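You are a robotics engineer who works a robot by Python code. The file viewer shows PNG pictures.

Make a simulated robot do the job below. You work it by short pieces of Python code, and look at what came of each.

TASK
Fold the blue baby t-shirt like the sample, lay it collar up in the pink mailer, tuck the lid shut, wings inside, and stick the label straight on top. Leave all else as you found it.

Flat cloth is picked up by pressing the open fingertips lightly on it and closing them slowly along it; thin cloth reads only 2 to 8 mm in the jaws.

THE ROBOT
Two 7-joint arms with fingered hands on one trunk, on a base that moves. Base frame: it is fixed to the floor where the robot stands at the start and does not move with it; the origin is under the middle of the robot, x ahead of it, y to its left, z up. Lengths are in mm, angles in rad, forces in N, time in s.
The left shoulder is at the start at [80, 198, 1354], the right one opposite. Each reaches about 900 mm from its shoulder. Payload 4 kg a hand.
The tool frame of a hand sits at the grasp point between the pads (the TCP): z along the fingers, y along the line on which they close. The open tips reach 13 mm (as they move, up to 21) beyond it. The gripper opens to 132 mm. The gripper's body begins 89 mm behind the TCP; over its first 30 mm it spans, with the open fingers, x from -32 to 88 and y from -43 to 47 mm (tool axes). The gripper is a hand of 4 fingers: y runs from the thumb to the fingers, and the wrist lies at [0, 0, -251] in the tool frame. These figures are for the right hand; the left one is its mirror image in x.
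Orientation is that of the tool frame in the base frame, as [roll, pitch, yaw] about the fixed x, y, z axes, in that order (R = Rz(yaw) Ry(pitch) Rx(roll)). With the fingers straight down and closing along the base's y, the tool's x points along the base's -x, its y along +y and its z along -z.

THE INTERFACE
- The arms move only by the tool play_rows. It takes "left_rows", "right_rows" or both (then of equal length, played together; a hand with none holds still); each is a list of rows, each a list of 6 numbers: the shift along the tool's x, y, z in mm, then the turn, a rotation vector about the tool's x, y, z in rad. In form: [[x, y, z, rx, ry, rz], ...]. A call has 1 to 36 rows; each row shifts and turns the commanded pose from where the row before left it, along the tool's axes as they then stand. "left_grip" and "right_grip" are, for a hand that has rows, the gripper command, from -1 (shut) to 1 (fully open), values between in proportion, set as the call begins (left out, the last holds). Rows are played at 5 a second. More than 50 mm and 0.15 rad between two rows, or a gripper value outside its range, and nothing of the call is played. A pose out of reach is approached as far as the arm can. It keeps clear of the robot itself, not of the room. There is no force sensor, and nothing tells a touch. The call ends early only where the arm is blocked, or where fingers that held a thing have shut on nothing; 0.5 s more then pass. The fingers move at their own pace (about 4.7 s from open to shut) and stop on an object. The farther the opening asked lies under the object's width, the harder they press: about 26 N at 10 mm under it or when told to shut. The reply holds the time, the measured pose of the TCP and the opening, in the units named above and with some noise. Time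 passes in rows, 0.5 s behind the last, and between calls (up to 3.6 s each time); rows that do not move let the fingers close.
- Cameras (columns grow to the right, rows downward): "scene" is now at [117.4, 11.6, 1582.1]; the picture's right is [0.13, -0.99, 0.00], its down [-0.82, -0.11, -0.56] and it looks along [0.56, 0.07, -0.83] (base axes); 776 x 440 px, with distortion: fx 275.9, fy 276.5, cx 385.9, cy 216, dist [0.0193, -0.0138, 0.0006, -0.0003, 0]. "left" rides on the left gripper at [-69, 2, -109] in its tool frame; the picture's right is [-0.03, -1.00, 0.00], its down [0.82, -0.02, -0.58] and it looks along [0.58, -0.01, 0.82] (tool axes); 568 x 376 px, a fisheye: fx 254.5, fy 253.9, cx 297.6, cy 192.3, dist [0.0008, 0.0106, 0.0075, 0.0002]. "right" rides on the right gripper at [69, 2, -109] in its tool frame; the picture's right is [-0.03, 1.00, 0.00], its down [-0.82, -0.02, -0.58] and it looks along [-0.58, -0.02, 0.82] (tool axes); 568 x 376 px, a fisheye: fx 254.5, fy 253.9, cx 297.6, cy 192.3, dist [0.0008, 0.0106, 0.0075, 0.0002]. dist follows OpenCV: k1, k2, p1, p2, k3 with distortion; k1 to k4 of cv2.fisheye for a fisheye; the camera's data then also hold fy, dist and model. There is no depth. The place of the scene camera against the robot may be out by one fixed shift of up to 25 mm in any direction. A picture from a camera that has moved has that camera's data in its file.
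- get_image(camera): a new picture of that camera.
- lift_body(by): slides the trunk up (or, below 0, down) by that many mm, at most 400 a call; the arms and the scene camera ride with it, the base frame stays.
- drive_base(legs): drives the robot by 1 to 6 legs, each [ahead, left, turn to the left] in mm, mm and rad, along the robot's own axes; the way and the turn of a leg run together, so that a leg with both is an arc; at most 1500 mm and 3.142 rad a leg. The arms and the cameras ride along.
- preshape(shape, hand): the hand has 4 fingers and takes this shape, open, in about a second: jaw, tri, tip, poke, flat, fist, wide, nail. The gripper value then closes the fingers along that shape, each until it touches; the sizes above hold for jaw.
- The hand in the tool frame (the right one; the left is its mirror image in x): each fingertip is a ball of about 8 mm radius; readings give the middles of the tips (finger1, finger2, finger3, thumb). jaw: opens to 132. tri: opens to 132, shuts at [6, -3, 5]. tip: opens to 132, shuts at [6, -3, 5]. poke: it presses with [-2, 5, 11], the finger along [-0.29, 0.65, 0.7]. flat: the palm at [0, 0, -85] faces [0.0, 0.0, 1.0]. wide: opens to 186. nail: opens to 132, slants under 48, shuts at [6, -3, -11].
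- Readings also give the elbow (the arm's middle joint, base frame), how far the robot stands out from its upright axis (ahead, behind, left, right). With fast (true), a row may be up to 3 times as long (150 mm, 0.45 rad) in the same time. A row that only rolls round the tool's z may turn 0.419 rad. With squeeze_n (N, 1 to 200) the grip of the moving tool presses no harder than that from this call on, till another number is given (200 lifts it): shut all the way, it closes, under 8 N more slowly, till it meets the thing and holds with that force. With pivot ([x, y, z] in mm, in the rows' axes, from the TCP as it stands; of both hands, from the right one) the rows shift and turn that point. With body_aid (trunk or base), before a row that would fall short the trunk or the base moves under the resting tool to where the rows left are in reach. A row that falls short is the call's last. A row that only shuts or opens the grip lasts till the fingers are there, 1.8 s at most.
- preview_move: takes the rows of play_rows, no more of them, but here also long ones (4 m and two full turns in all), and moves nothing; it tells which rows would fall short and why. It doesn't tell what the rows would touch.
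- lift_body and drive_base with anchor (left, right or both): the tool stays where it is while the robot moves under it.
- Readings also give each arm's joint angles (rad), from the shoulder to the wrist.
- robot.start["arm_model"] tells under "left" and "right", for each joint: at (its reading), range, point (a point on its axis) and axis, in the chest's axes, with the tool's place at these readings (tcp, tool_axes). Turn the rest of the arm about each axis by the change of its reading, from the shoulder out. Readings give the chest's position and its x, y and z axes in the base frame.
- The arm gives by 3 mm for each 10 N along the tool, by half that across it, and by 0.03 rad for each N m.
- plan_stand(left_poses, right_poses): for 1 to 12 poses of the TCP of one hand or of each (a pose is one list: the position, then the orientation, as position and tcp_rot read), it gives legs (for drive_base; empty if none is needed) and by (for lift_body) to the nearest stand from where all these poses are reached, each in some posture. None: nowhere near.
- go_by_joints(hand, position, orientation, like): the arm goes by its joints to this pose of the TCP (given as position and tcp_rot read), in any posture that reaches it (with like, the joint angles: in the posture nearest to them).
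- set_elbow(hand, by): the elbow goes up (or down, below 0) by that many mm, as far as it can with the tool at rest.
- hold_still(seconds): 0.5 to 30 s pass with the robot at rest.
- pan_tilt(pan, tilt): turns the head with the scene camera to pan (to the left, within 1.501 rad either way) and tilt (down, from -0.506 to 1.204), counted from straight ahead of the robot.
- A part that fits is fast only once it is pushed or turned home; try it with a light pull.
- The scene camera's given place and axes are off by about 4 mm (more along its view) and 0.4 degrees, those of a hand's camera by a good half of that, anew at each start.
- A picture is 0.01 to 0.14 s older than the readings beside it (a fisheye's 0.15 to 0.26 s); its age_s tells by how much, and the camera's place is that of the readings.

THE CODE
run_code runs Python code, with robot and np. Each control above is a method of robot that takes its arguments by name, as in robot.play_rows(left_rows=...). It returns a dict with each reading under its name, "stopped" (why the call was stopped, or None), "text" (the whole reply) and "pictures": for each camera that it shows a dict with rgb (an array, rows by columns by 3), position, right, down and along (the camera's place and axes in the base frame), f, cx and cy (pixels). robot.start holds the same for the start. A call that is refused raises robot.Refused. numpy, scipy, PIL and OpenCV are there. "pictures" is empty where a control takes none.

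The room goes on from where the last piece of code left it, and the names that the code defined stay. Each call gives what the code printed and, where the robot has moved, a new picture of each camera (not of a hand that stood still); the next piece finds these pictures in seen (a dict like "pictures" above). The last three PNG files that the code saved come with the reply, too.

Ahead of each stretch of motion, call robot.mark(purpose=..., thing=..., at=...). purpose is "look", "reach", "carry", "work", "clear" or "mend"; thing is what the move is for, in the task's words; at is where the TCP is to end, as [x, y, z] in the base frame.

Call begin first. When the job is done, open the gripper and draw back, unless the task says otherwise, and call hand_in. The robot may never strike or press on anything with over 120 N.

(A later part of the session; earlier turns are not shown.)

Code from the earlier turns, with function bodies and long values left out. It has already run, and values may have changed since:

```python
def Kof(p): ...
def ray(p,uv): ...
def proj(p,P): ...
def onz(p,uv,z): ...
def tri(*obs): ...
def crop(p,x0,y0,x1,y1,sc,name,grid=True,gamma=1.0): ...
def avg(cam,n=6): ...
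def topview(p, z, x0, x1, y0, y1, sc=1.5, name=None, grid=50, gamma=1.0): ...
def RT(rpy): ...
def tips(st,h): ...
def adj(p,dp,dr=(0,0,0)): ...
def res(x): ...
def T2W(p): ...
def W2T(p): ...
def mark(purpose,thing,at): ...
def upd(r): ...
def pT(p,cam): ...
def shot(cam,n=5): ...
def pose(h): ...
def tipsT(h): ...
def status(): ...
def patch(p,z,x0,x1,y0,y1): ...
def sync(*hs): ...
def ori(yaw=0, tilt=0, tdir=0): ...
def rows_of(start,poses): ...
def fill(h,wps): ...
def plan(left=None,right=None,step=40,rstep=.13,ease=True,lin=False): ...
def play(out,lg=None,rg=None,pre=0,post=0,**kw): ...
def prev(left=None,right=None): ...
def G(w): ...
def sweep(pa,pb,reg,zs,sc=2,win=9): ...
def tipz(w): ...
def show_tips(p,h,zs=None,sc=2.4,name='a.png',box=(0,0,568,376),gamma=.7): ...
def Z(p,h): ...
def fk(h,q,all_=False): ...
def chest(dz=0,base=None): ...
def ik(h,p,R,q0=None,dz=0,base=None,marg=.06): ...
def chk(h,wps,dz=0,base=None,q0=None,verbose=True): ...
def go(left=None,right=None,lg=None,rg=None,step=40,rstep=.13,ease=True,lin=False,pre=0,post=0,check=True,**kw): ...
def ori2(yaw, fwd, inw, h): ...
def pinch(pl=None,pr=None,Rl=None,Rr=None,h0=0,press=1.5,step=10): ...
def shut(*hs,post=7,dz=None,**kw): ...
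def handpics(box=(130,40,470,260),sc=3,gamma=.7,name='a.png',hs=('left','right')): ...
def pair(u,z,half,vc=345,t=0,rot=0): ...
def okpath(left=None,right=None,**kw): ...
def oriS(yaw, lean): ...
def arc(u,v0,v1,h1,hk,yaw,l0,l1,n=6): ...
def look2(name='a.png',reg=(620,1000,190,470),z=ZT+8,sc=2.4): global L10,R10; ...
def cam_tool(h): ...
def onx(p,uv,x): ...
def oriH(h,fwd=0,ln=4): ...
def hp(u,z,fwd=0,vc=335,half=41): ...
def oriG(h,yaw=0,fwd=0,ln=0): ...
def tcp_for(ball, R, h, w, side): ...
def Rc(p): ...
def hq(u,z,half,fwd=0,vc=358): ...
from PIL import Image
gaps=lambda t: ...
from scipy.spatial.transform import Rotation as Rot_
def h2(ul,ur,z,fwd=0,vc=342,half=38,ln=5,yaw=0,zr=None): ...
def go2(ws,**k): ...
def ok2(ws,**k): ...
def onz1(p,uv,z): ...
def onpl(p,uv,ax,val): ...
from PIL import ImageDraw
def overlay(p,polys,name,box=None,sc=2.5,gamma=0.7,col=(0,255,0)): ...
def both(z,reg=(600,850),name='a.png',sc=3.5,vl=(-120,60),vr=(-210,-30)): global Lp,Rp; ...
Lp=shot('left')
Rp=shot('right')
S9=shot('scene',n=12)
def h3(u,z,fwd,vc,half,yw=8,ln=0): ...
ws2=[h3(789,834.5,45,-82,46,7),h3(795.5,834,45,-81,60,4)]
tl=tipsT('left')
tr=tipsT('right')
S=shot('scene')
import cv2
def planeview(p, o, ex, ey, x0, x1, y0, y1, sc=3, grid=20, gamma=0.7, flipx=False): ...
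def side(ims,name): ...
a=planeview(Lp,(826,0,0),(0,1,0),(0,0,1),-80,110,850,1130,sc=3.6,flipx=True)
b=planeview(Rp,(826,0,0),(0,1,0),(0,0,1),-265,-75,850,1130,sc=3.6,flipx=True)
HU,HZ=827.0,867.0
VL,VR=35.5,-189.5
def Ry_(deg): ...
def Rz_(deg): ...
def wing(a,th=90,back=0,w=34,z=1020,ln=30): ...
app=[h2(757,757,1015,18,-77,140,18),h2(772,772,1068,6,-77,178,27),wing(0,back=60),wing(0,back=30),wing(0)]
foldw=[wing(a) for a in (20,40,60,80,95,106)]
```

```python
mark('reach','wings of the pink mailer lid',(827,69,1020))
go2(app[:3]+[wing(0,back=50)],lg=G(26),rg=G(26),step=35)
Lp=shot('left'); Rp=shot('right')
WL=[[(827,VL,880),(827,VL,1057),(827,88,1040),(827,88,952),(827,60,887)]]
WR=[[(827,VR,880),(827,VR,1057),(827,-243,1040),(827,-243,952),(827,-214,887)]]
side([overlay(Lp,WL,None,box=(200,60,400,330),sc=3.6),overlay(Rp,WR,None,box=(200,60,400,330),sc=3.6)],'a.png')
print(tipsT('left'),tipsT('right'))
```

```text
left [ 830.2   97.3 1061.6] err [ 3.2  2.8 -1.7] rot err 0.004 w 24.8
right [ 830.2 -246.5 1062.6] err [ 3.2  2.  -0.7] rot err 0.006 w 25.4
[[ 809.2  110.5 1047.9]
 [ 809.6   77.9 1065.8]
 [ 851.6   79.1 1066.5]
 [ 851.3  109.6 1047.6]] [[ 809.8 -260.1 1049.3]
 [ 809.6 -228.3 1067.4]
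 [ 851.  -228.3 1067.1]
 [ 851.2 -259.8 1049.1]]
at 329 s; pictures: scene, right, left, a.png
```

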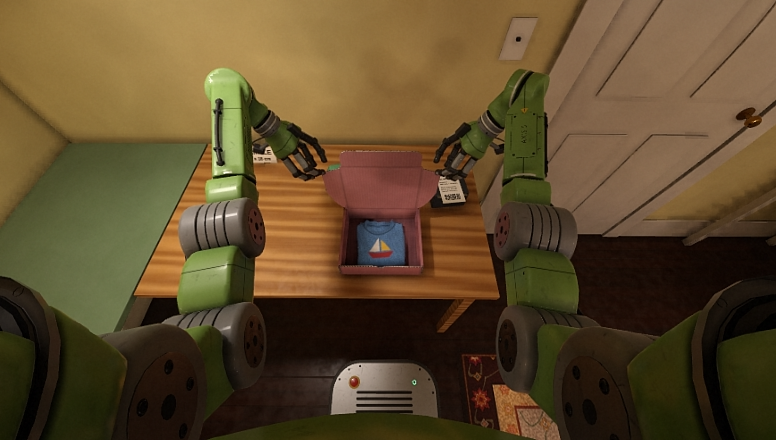

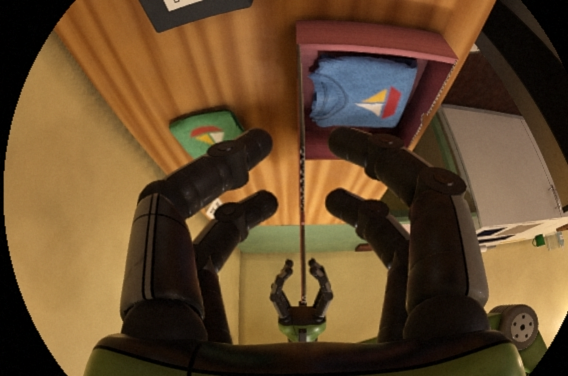

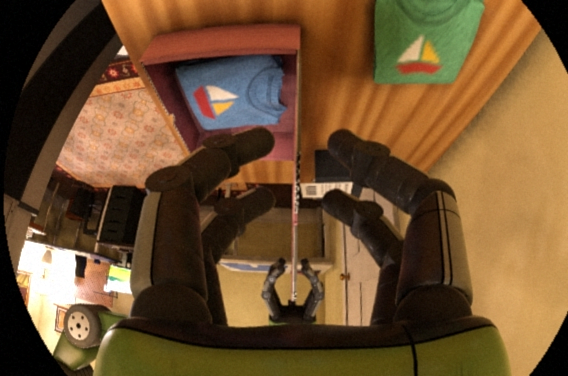

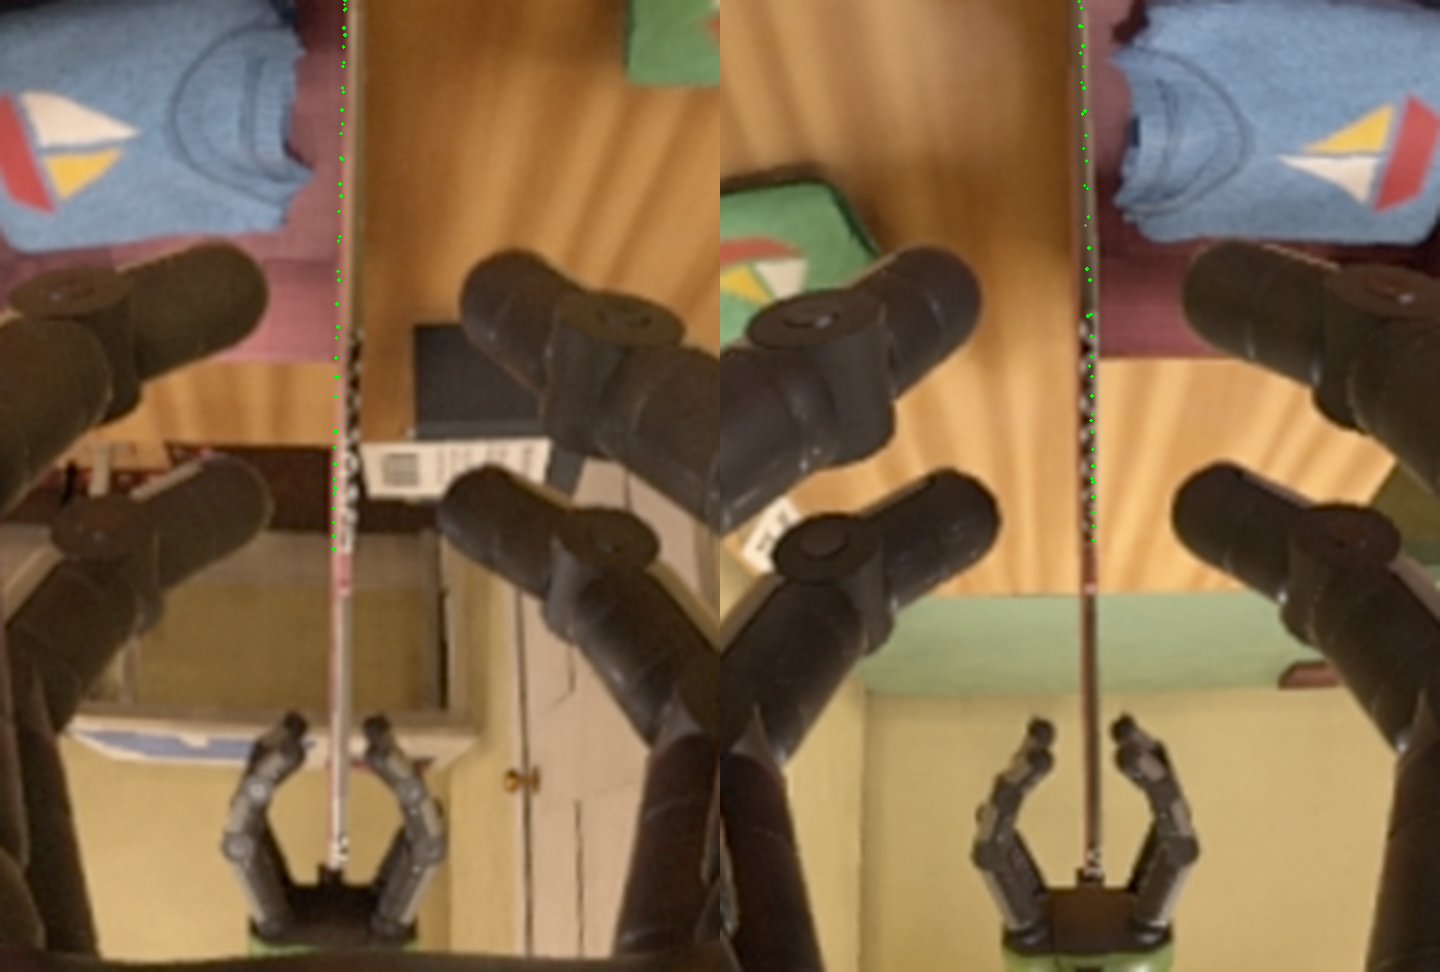

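```python
sync()
HU=828.5
go2([wing(0,back=25),wing(0)],step=16)
go2([wing(0)],lg=G(5),rg=G(5),post=4,check=False)
status()
tl=tipsT('left'); tr=tipsT('right'); print(tl,tr,gaps(tl),gaps(tr))
handpics(box=(180,60,420,300),sc=3,gamma=0.6)
```

```text
left [ 826.3   69.4 1020.8] err [-2.2 -0.1  0.8] rot err 0.007 w 24.8
right [ 827.2 -223.9 1021.3] err [-1.3 -0.4  1.3] rot err 0.007 w 25.4
left [ 826.7   69.4 1020.6] err [-1.8 -0.1  0.6] rot err 0.008 w 4.6
right [ 827.4 -223.7 1020.9] err [-1.1 -0.2  0.9] rot err 0.007 w 5.9
left [ 826.7   69.4 1020.6] x [0.0, -0.87, 0.5] z [-0.01, -0.5, -0.87] w 4.6 jaw q [0.16, 0.37, 0.88, 0.52, 1.38, -2.3, -2.33]
right [ 827.4 -223.7 1020.9] x [-0.01, -0.87, -0.5] z [-0.0, 0.5, -0.87] w 5.9 jaw q [0.12, 0.35, 0.87, 0.57, 2.84, 2.29, -0.83]
base [213.1 -85.7] -0.002 chest z 1392.9 t 332.8
[[ 817.    82.7 1007.8]
 [ 815.5   51.3 1025.8]
 [ 837.5   51.8 1024.8]
 [ 838.2   82.4 1006.6]] [[ 817.1 -236.3 1007.7]
 [ 817.4 -205.8 1025.3]
 [ 838.3 -205.  1024.8]
 [ 838.6 -237.1 1007.1]] (21.2, 22.0) (21.5, 20.9)
at 333 s; pictures: scene, right, left, a.png
```

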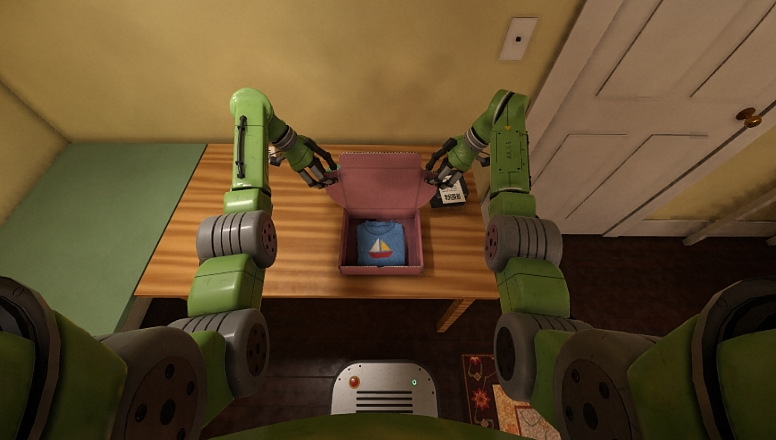

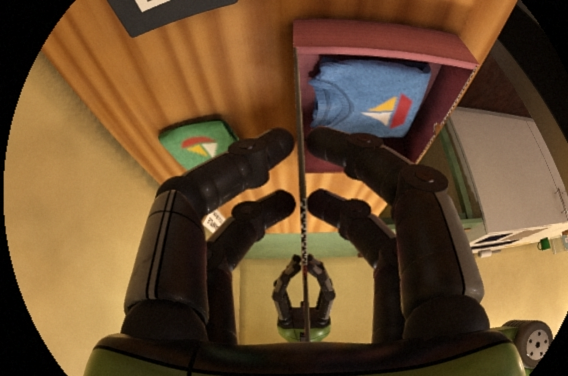

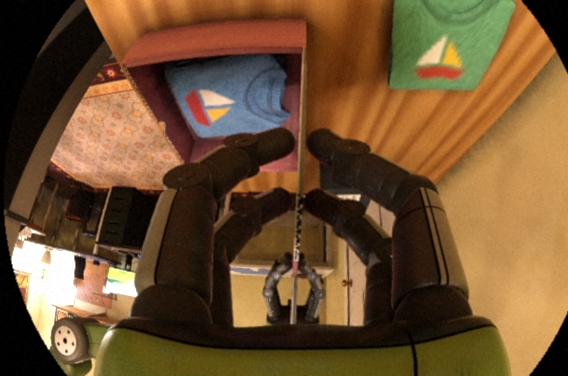

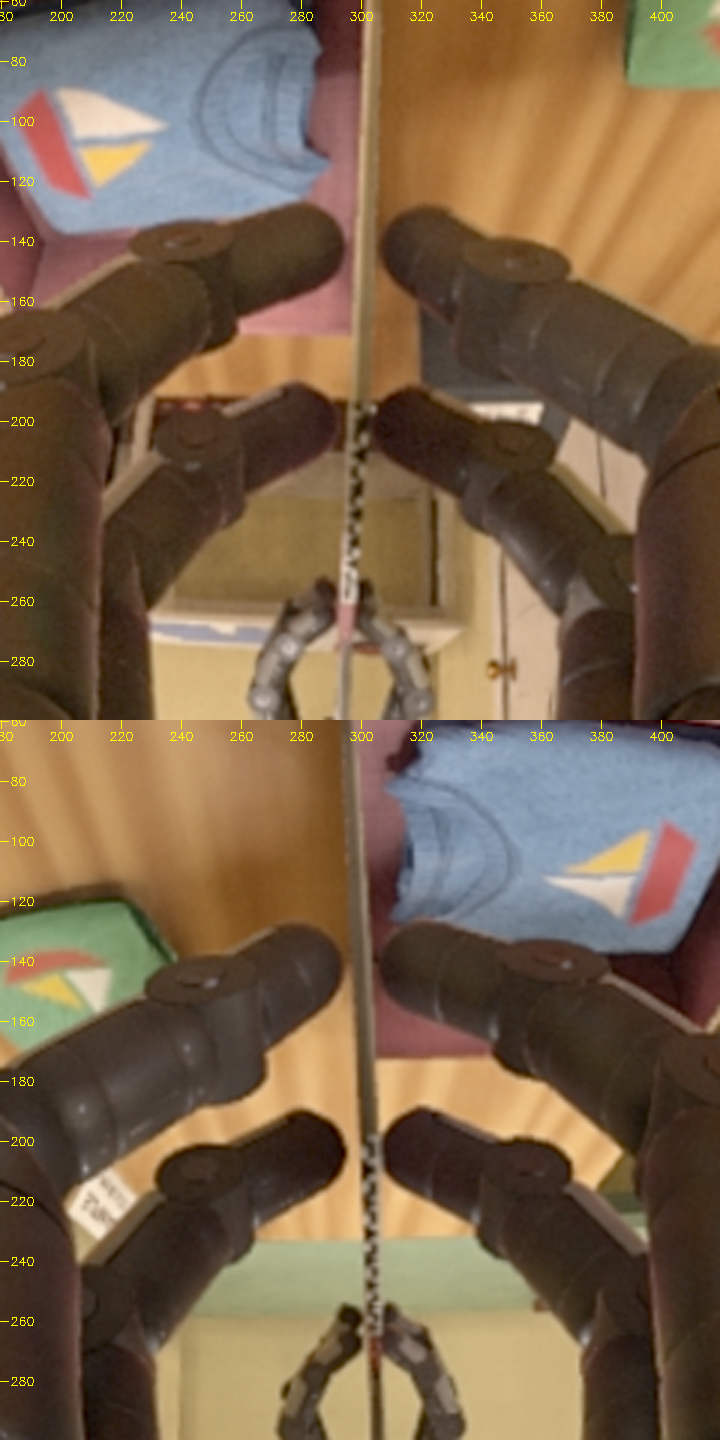

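```python
mark('work','wings of the pink mailer lid (fold in)',(796,26,1020))
go2([wing(a) for a in (12,25,38,50)],rstep=0.10)
tl=tipsT('left'); tr=tipsT('right'); print(tl,tr,gaps(tl),gaps(tr))
S=shot('scene')
crop(S,300,130,470,290,6,'b.png',gamma=0.7,grid=False)
handpics(box=(100,0,500,300),sc=2.4,gamma=0.6)
```

```text
left [ 799.7   58.7 1020.8] err [-2.8  1.4  0.8] rot err 0.004 w 5.1
right [ 800.7 -212.4 1021.5] err [-1.8 -1.   1.5] rot err 0.006 w 6.8
[[ 783.2   60.  1008. ]
 [ 806.2   38.4 1025.9]
 [ 820.1   55.5 1025.1]
 [ 797.5   75.  1007.5]] [[ 784.5 -212.7 1008.1]
 [ 807.3 -192.9 1025.7]
 [ 821.9 -208.7 1025.6]
 [ 797.1 -229.7 1007.8]] (20.7, 22.0) (21.1, 21.5)
at 336 s; pictures: scene, right, left, b.png, a.png
```

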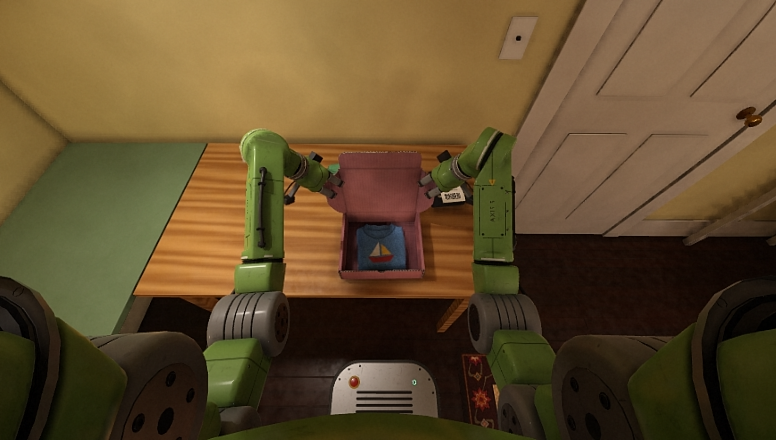

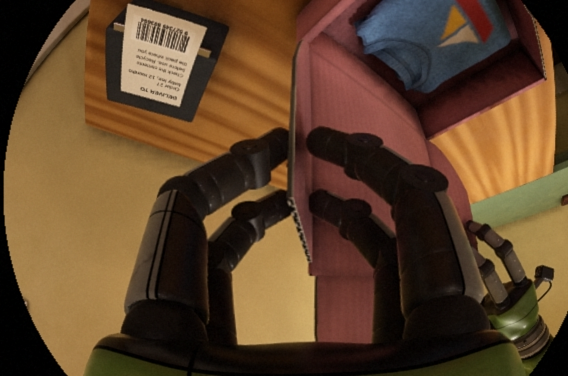

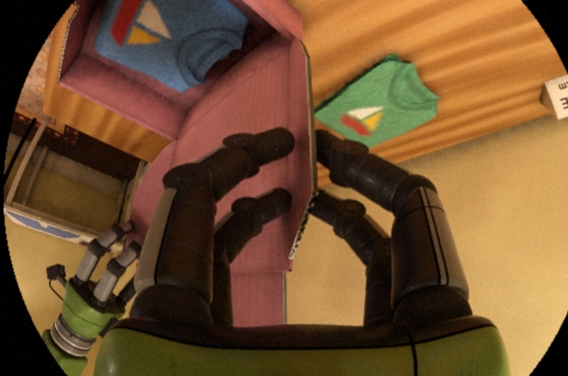

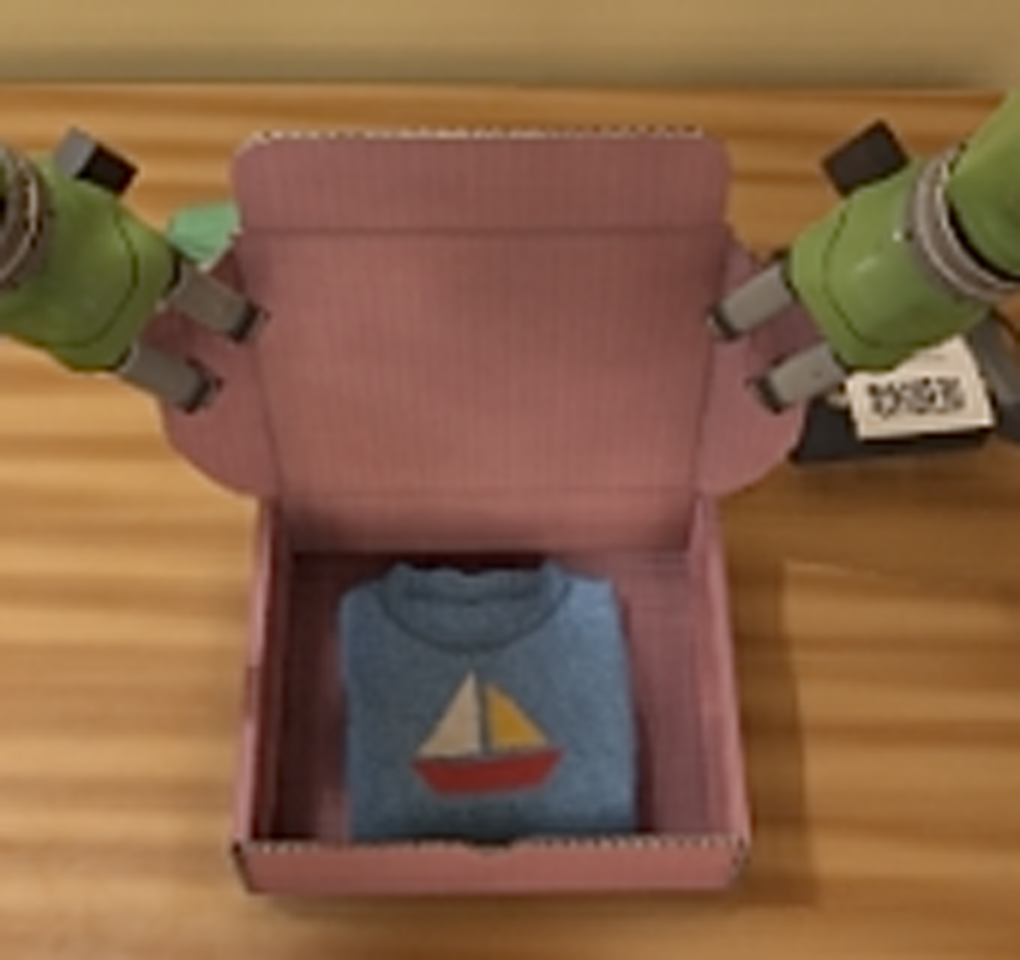

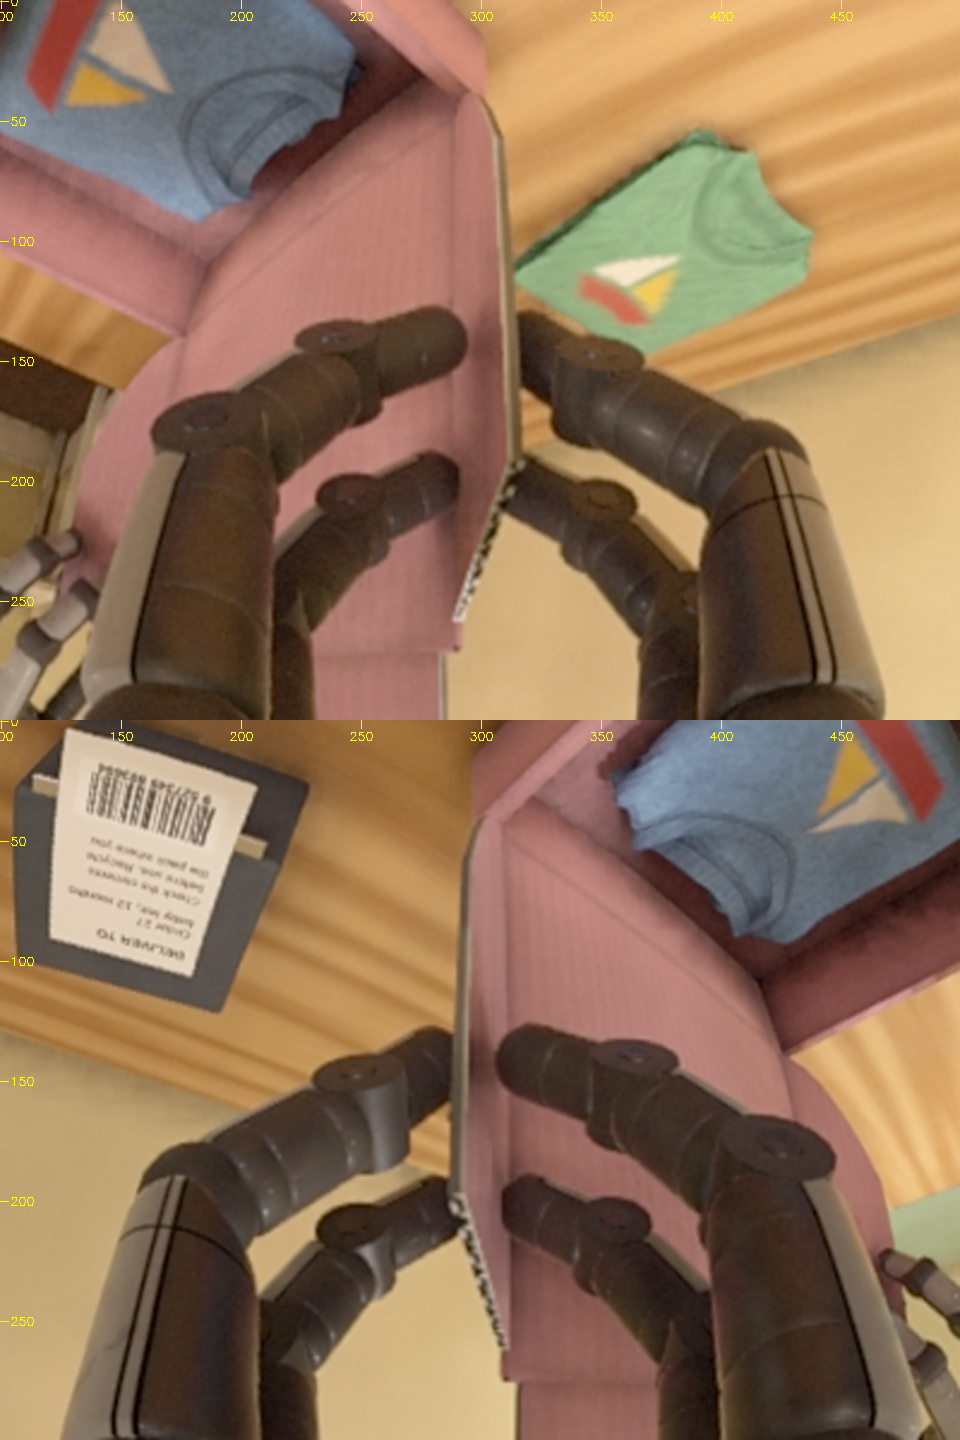

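```python
Lp=shot('left'); Rp=shot('right'); S=shot('scene')
RLAB1=Rp
def boxpoly(du=0,dv=0,yaw=0,th=90,aL=0,aR=0,ph=0,lid=True):
    c=np.array([727,-77,0.]); Q=Rz_(yaw)
    T=lambda P:[c+Q@(np.array(p,float)-c)+np.array([du,dv,0]) for p in P]
    out=[T([(626,45,866),(829.5,45,866),(829.5,-200,866),(626,-200,866),(626,45,866)]),T([(629,36,806.5),(826.5,36,806.5),(826.5,-191,806.5),(629,-191,806.5),(629,36,806.5)])]
    if lid:
        d=np.array([-np.cos(np.radians(th)),0,np.sin(np.radians(th))]); n=np.array([-np.sin(np.radians(th)),0,-np.cos(np.radians(th))])
        H=lambda v,s:np.array([828.5,v,867])+s*d
        out.append(T([H(VL,0),H(VL,197),H(VR,197),H(VR,0)]))
        for v,sg,a in ((VL,1,aL),(VR,-1,aR)):
            e=np.array([0,sg,0])*np.cos(np.radians(a))+n*np.sin(np.radians(a))
            out.append(T([H(v,s)+w*e for s,w in ((2,4),(20,24),(35,33),(57,42),(85,53),(174,53),(190,2))]))
        f=d*np.cos(np.radians(ph))+n*np.sin(np.radians(ph))
        out.append(T([H(32,197),H(32,197)+44*f,H(20,197)+55*f,H(-174,197)+55*f,H(-186,197)+44*f,H(-186,197)]))
    return out
B=boxpoly(-14,0,0,90,33,33)
side([overlay(Lp,B,None,box=(50,0,400,330),sc=2.3),overlay(Rp,B,None,box=(220,0,568,330),sc=2.3)],'a.png')
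overlay(S,B,'b.png',box=(300,130,470,290),sc=6)
```

```text
at 336 s; pictures: a.png, b.png
```

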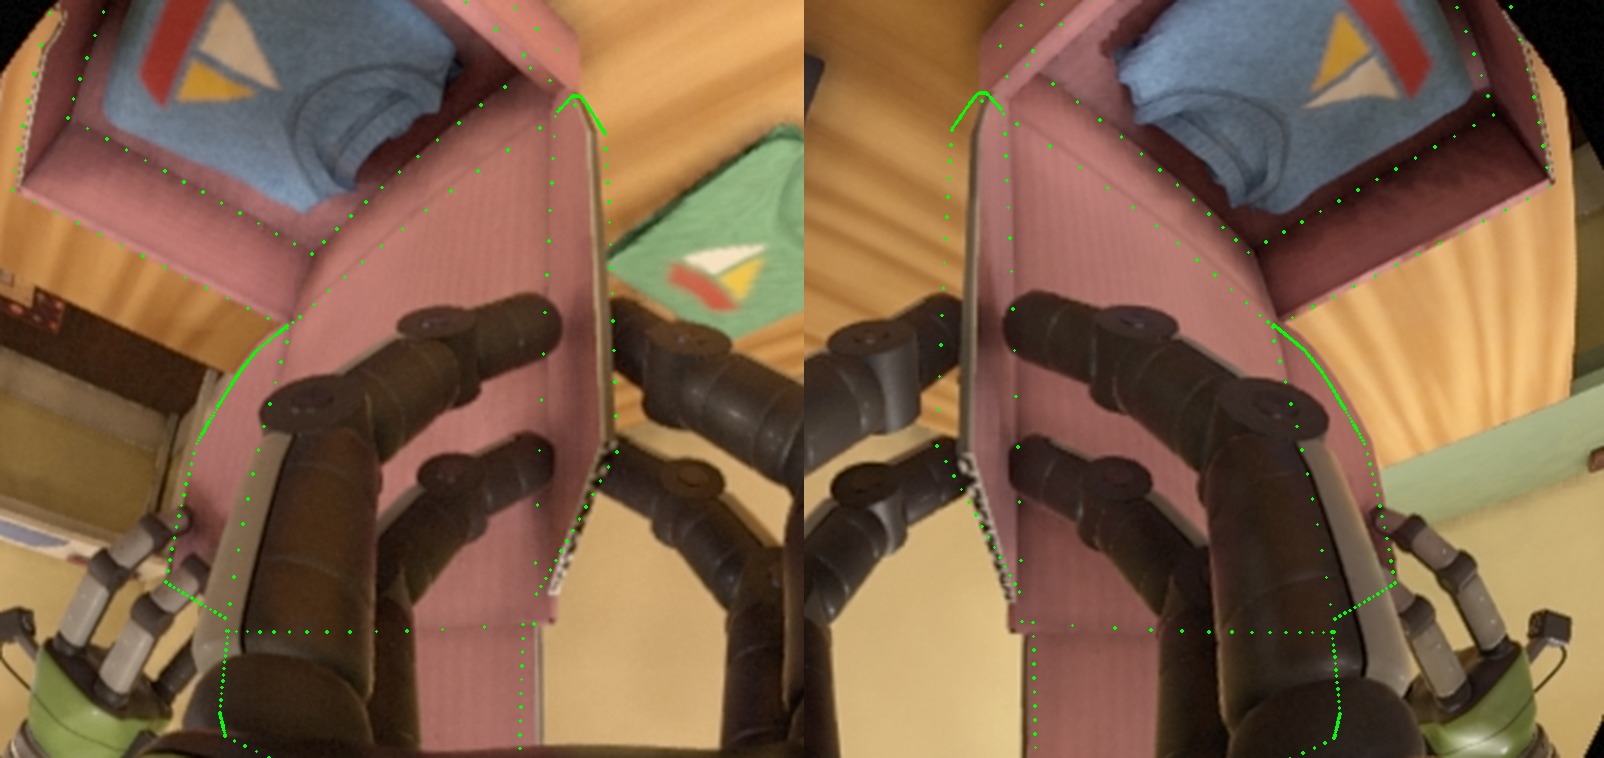

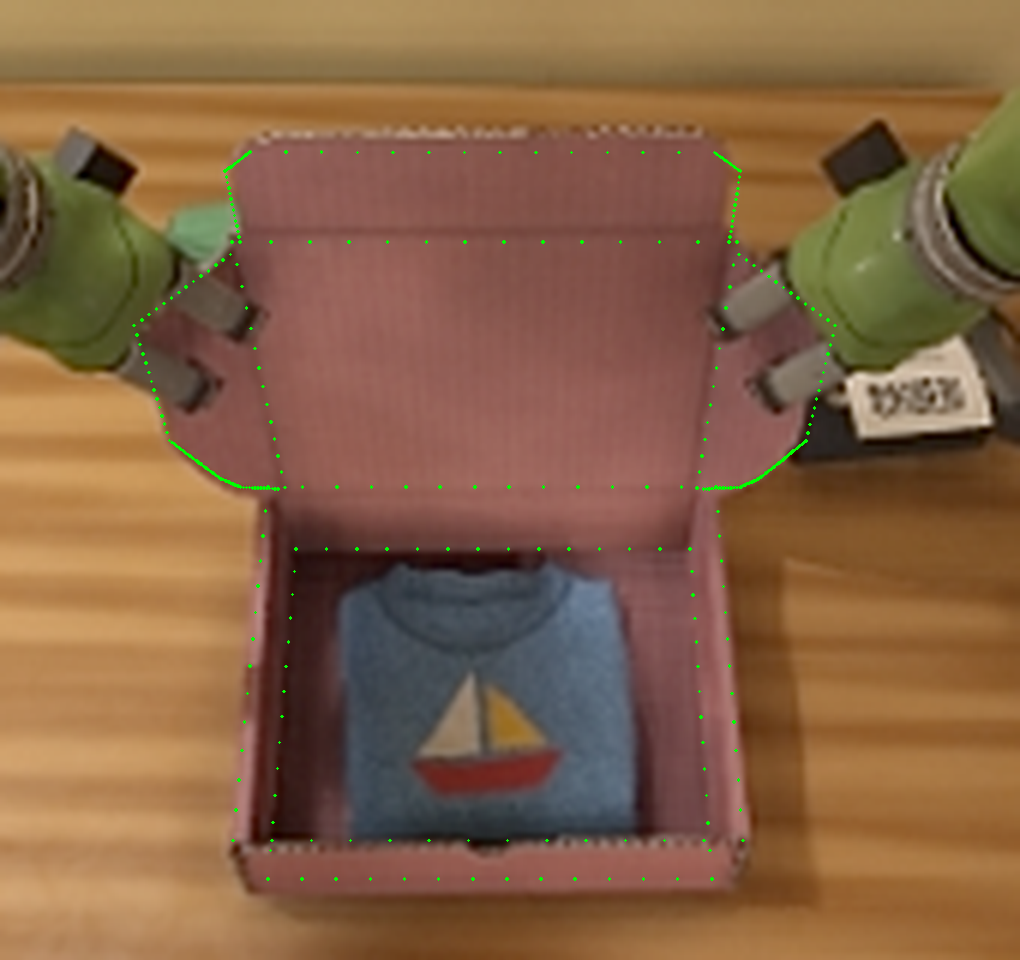

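```python
go2([wing(a) for a in (62,74,86,96,106)],rstep=0.10)
status()
tl=tipsT('left'); tr=tipsT('right'); print(tl,tr,gaps(tl),gaps(tr))
Lp=shot('left'); Rp=shot('right'); S=shot('scene')
B=boxpoly(-8,0,0,90,100,100)
side([overlay(Lp,B,None,box=(100,0,450,330),sc=2.3),overlay(Rp,B,None,box=(150,0,500,330),sc=2.3)],'a.png')
overlay(S,B,'b.png',box=(300,130,470,290),sc=6)
```

```text
left [ 793.4   27.5 1021.4] err [-2.4  1.4  1.4] rot err 0.006 w 4.9
right [ 794.4 -180.7 1021.6] err [-1.4 -0.6  1.6] rot err 0.010 w 5.4
left [ 793.4   27.5 1021.4] x [0.83, 0.24, 0.5] z [0.48, 0.14, -0.87] w 4.9 jaw q [-0.31, -0.35, 1.28, 1.02, 0.28, -1.82, -0.46]
right [ 794.4 -180.7 1021.6] x [-0.83, 0.25, -0.5] z [0.48, -0.14, -0.86] w 5.4 jaw q [-0.35, -0.12, 0.83, 1.38, 2.17, 2.02, 1.45]
base [213.1 -85.7] -0.002 chest z 1390.0 t 338.3
[[ 783.2   14.5 1008.5]
 [ 813.3   24.2 1025.6]
 [ 807.3   42.7 1025.8]
 [ 777.1   33.5 1008.6]] [[ 785.2 -167.3 1008.3]
 [ 814.3 -175.9 1026.9]
 [ 809.2 -196.4 1025.6]
 [ 779.1 -186.1 1008.5]] (19.9, 19.4) (19.8, 21.2)
at 338 s; pictures: scene, right, left, a.png, b.png
```

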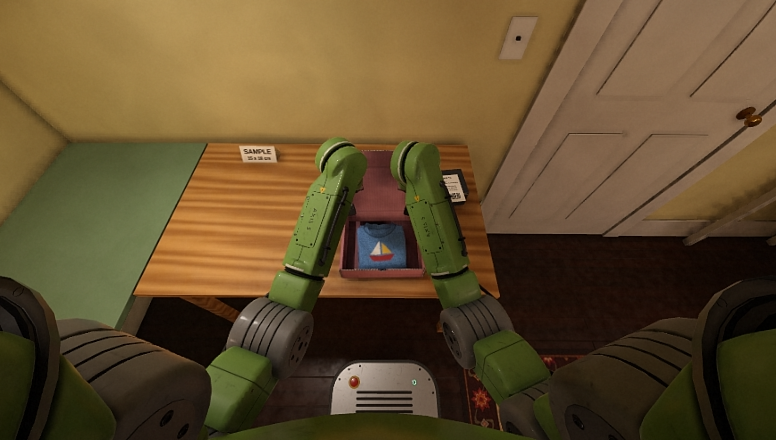

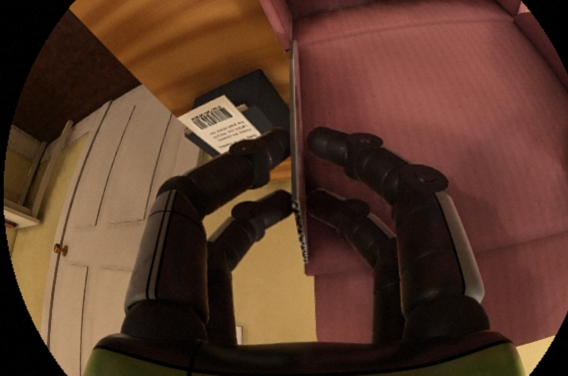

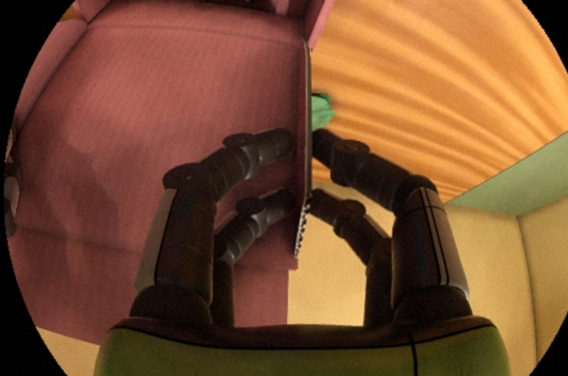

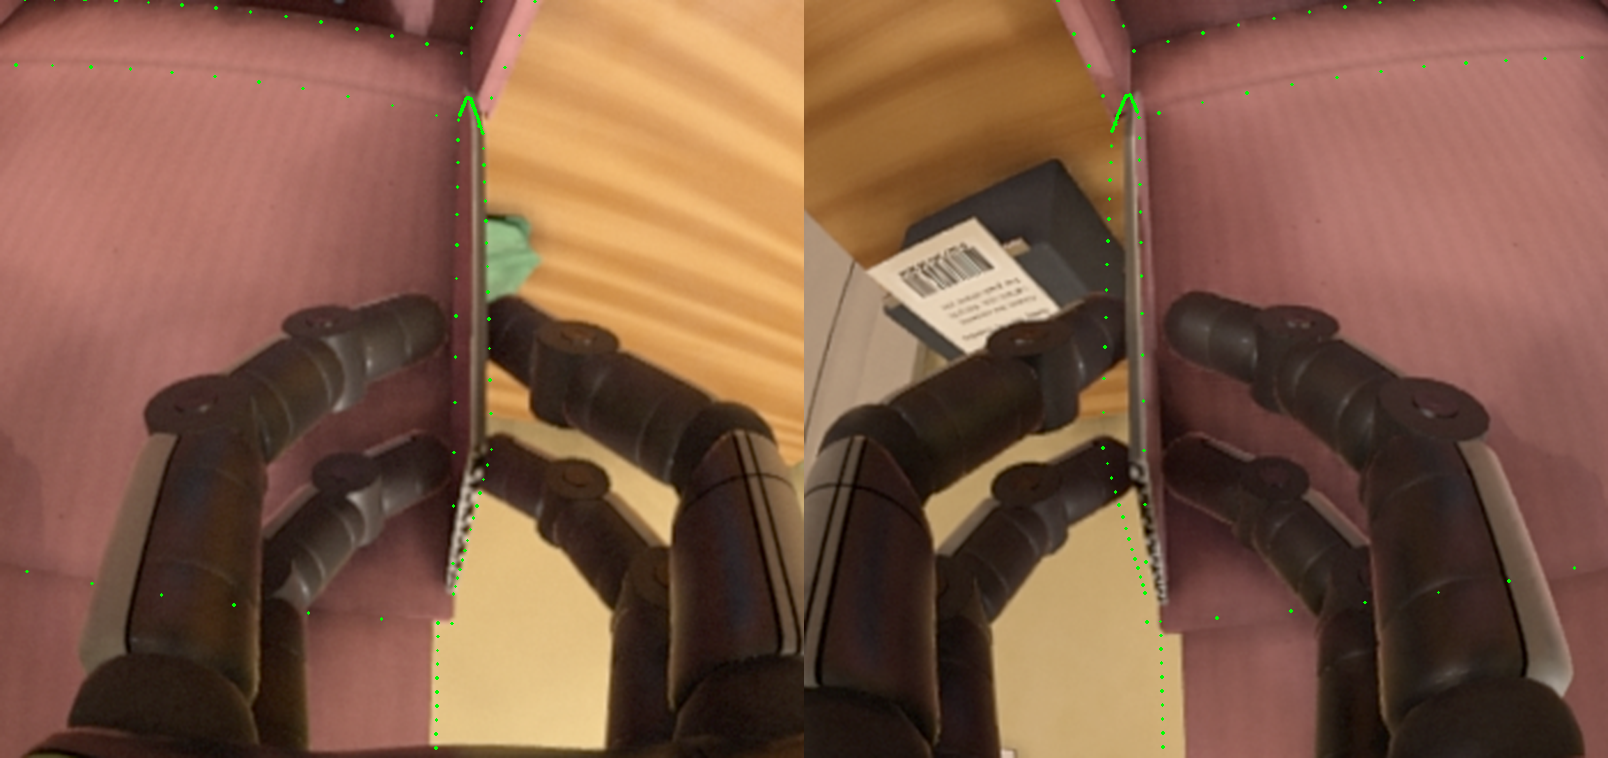

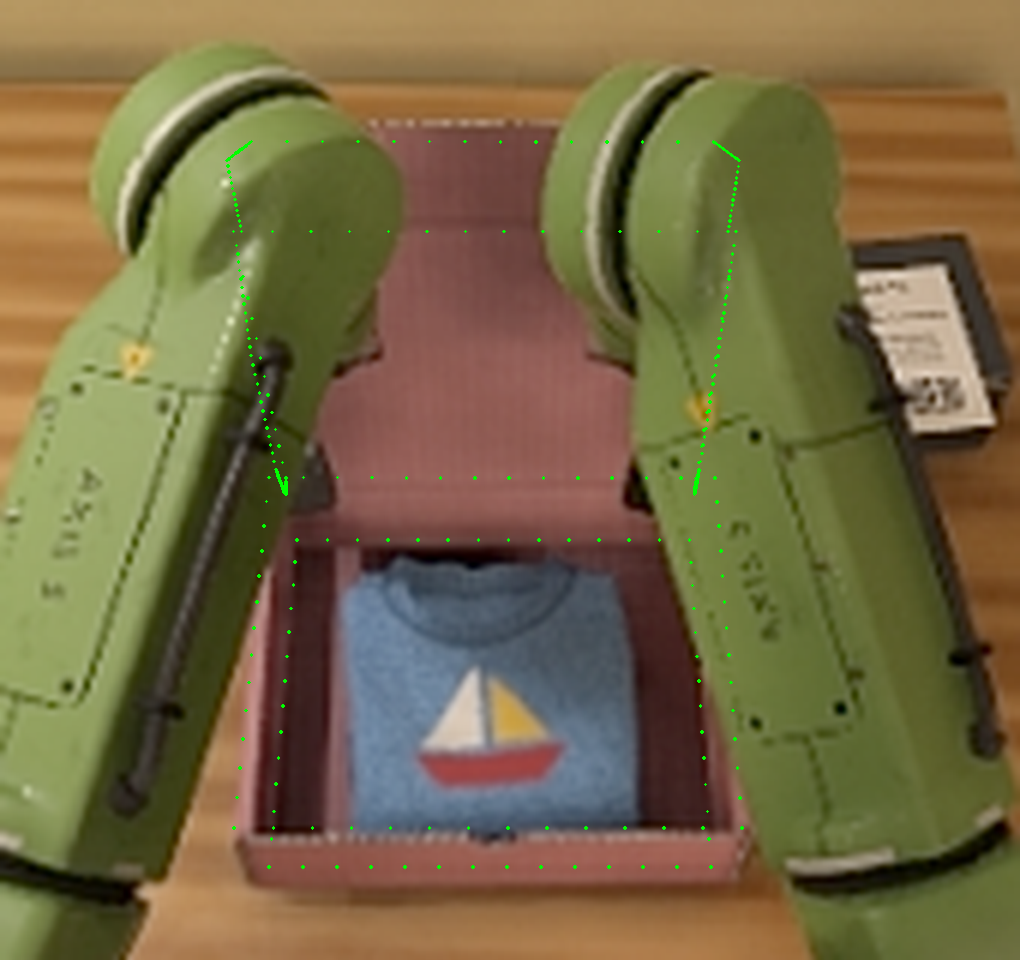

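```python
mark('clear','wings of the pink mailer lid',(790,36,1022))
go2([wing(100,back=2),wing(93,back=4)],lg=G(46),rg=G(46),rstep=0.04,post=2,check=False)
status()
tl=tipsT('left'); tr=tipsT('right'); print(tl,tr,gaps(tl),gaps(tr))
Lp=shot('left'); Rp=shot('right'); S=shot('scene')
B=boxpoly(-8,0,0,90,80,80)
side([overlay(Lp,B,None,box=(100,0,450,330),sc=2.3),overlay(Rp,B,None,box=(150,0,500,330),sc=2.3)],'a.png')
overlay(S,B,'b.png',box=(300,130,470,290),sc=6)
```

```text
left [ 790.1   33.9 1024.1] err [-2.4  0.3  0.6] rot err 0.006 w 21.3
right [ 791.3 -186.7 1024.8] err [-1.3  0.9  1.3] rot err 0.003 w 47.0
left [ 790.1   33.9 1024.1] x [0.87, 0.04, 0.5] z [0.49, 0.03, -0.87] w 21.3 jaw q [-0.23, -0.42, 1.29, 1.1, 0.41, -1.78, -0.76]
right [ 791.3 -186.7 1024.8] x [-0.86, 0.05, -0.5] z [0.5, -0.03, -0.87] w 47.0 jaw q [-0.27, -0.18, 0.85, 1.44, 2.34, 1.97, 1.2]
base [213.1 -85.7] -0.002 chest z 1390.0 t 340.6
[[ 776.7   22.4 1011.4]
 [ 809.2   16.4 1029.4]
 [ 807.2   47.7 1029.5]
 [ 775.    52.1 1012.6]] [[ 779.4 -156.  1011. ]
 [ 810.3 -156.3 1029.8]
 [ 808.2 -219.7 1028.5]
 [ 775.7 -217.3 1010.6]] (29.7, 31.4) (61.4, 63.4)
at 341 s; pictures: scene, right, left, a.png, b.png
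```

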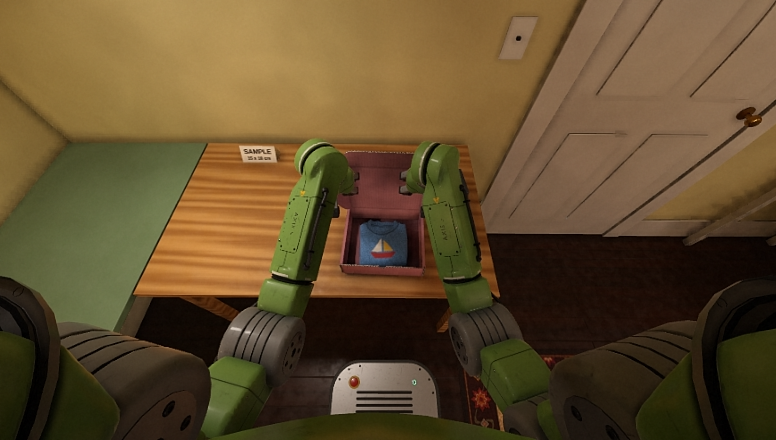

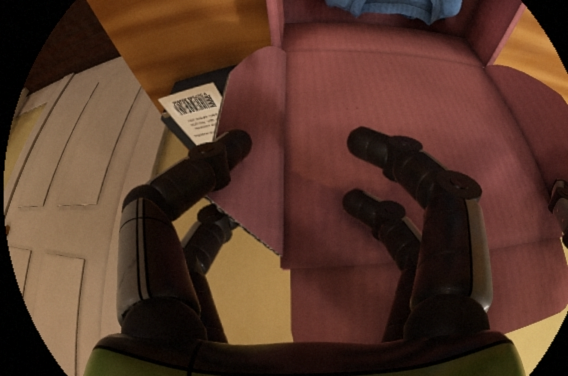

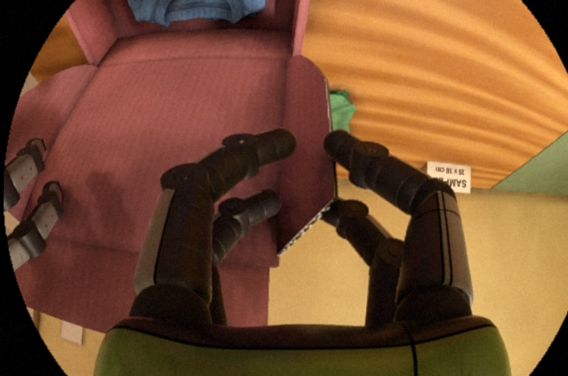

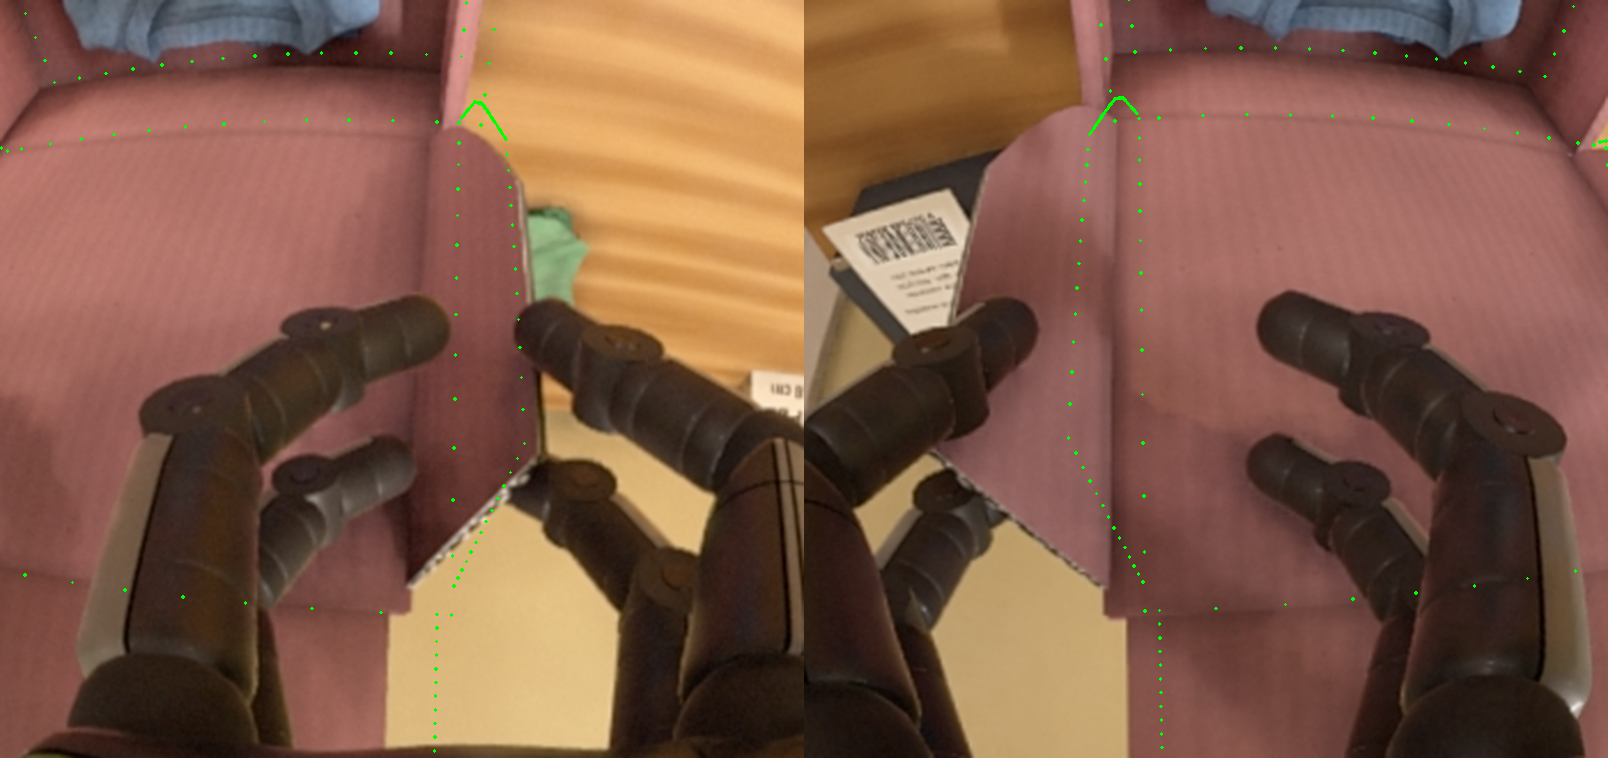

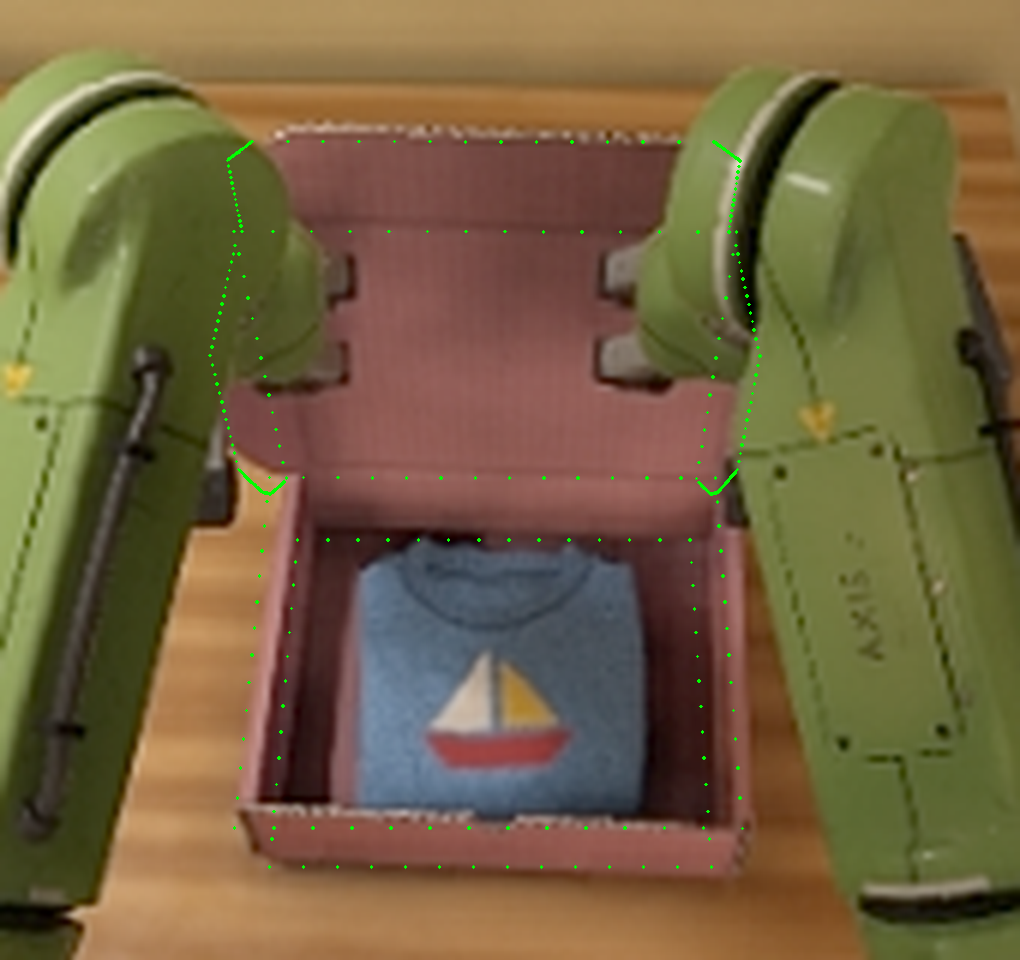

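```python
Lp=shot('left'); Rp=shot('right'); S=shot('scene',n=8)
crop(Lp,0,0,400,330,3.2,'a.png',gamma=0.6)
crop(Rp,170,0,568,330,3.2,'b.png',gamma=0.6)
crop(S,325,140,440,290,7.5,'c.png',gamma=0.6)
```

```text
at 341 s; pictures: a.png, b.png, c.png
```

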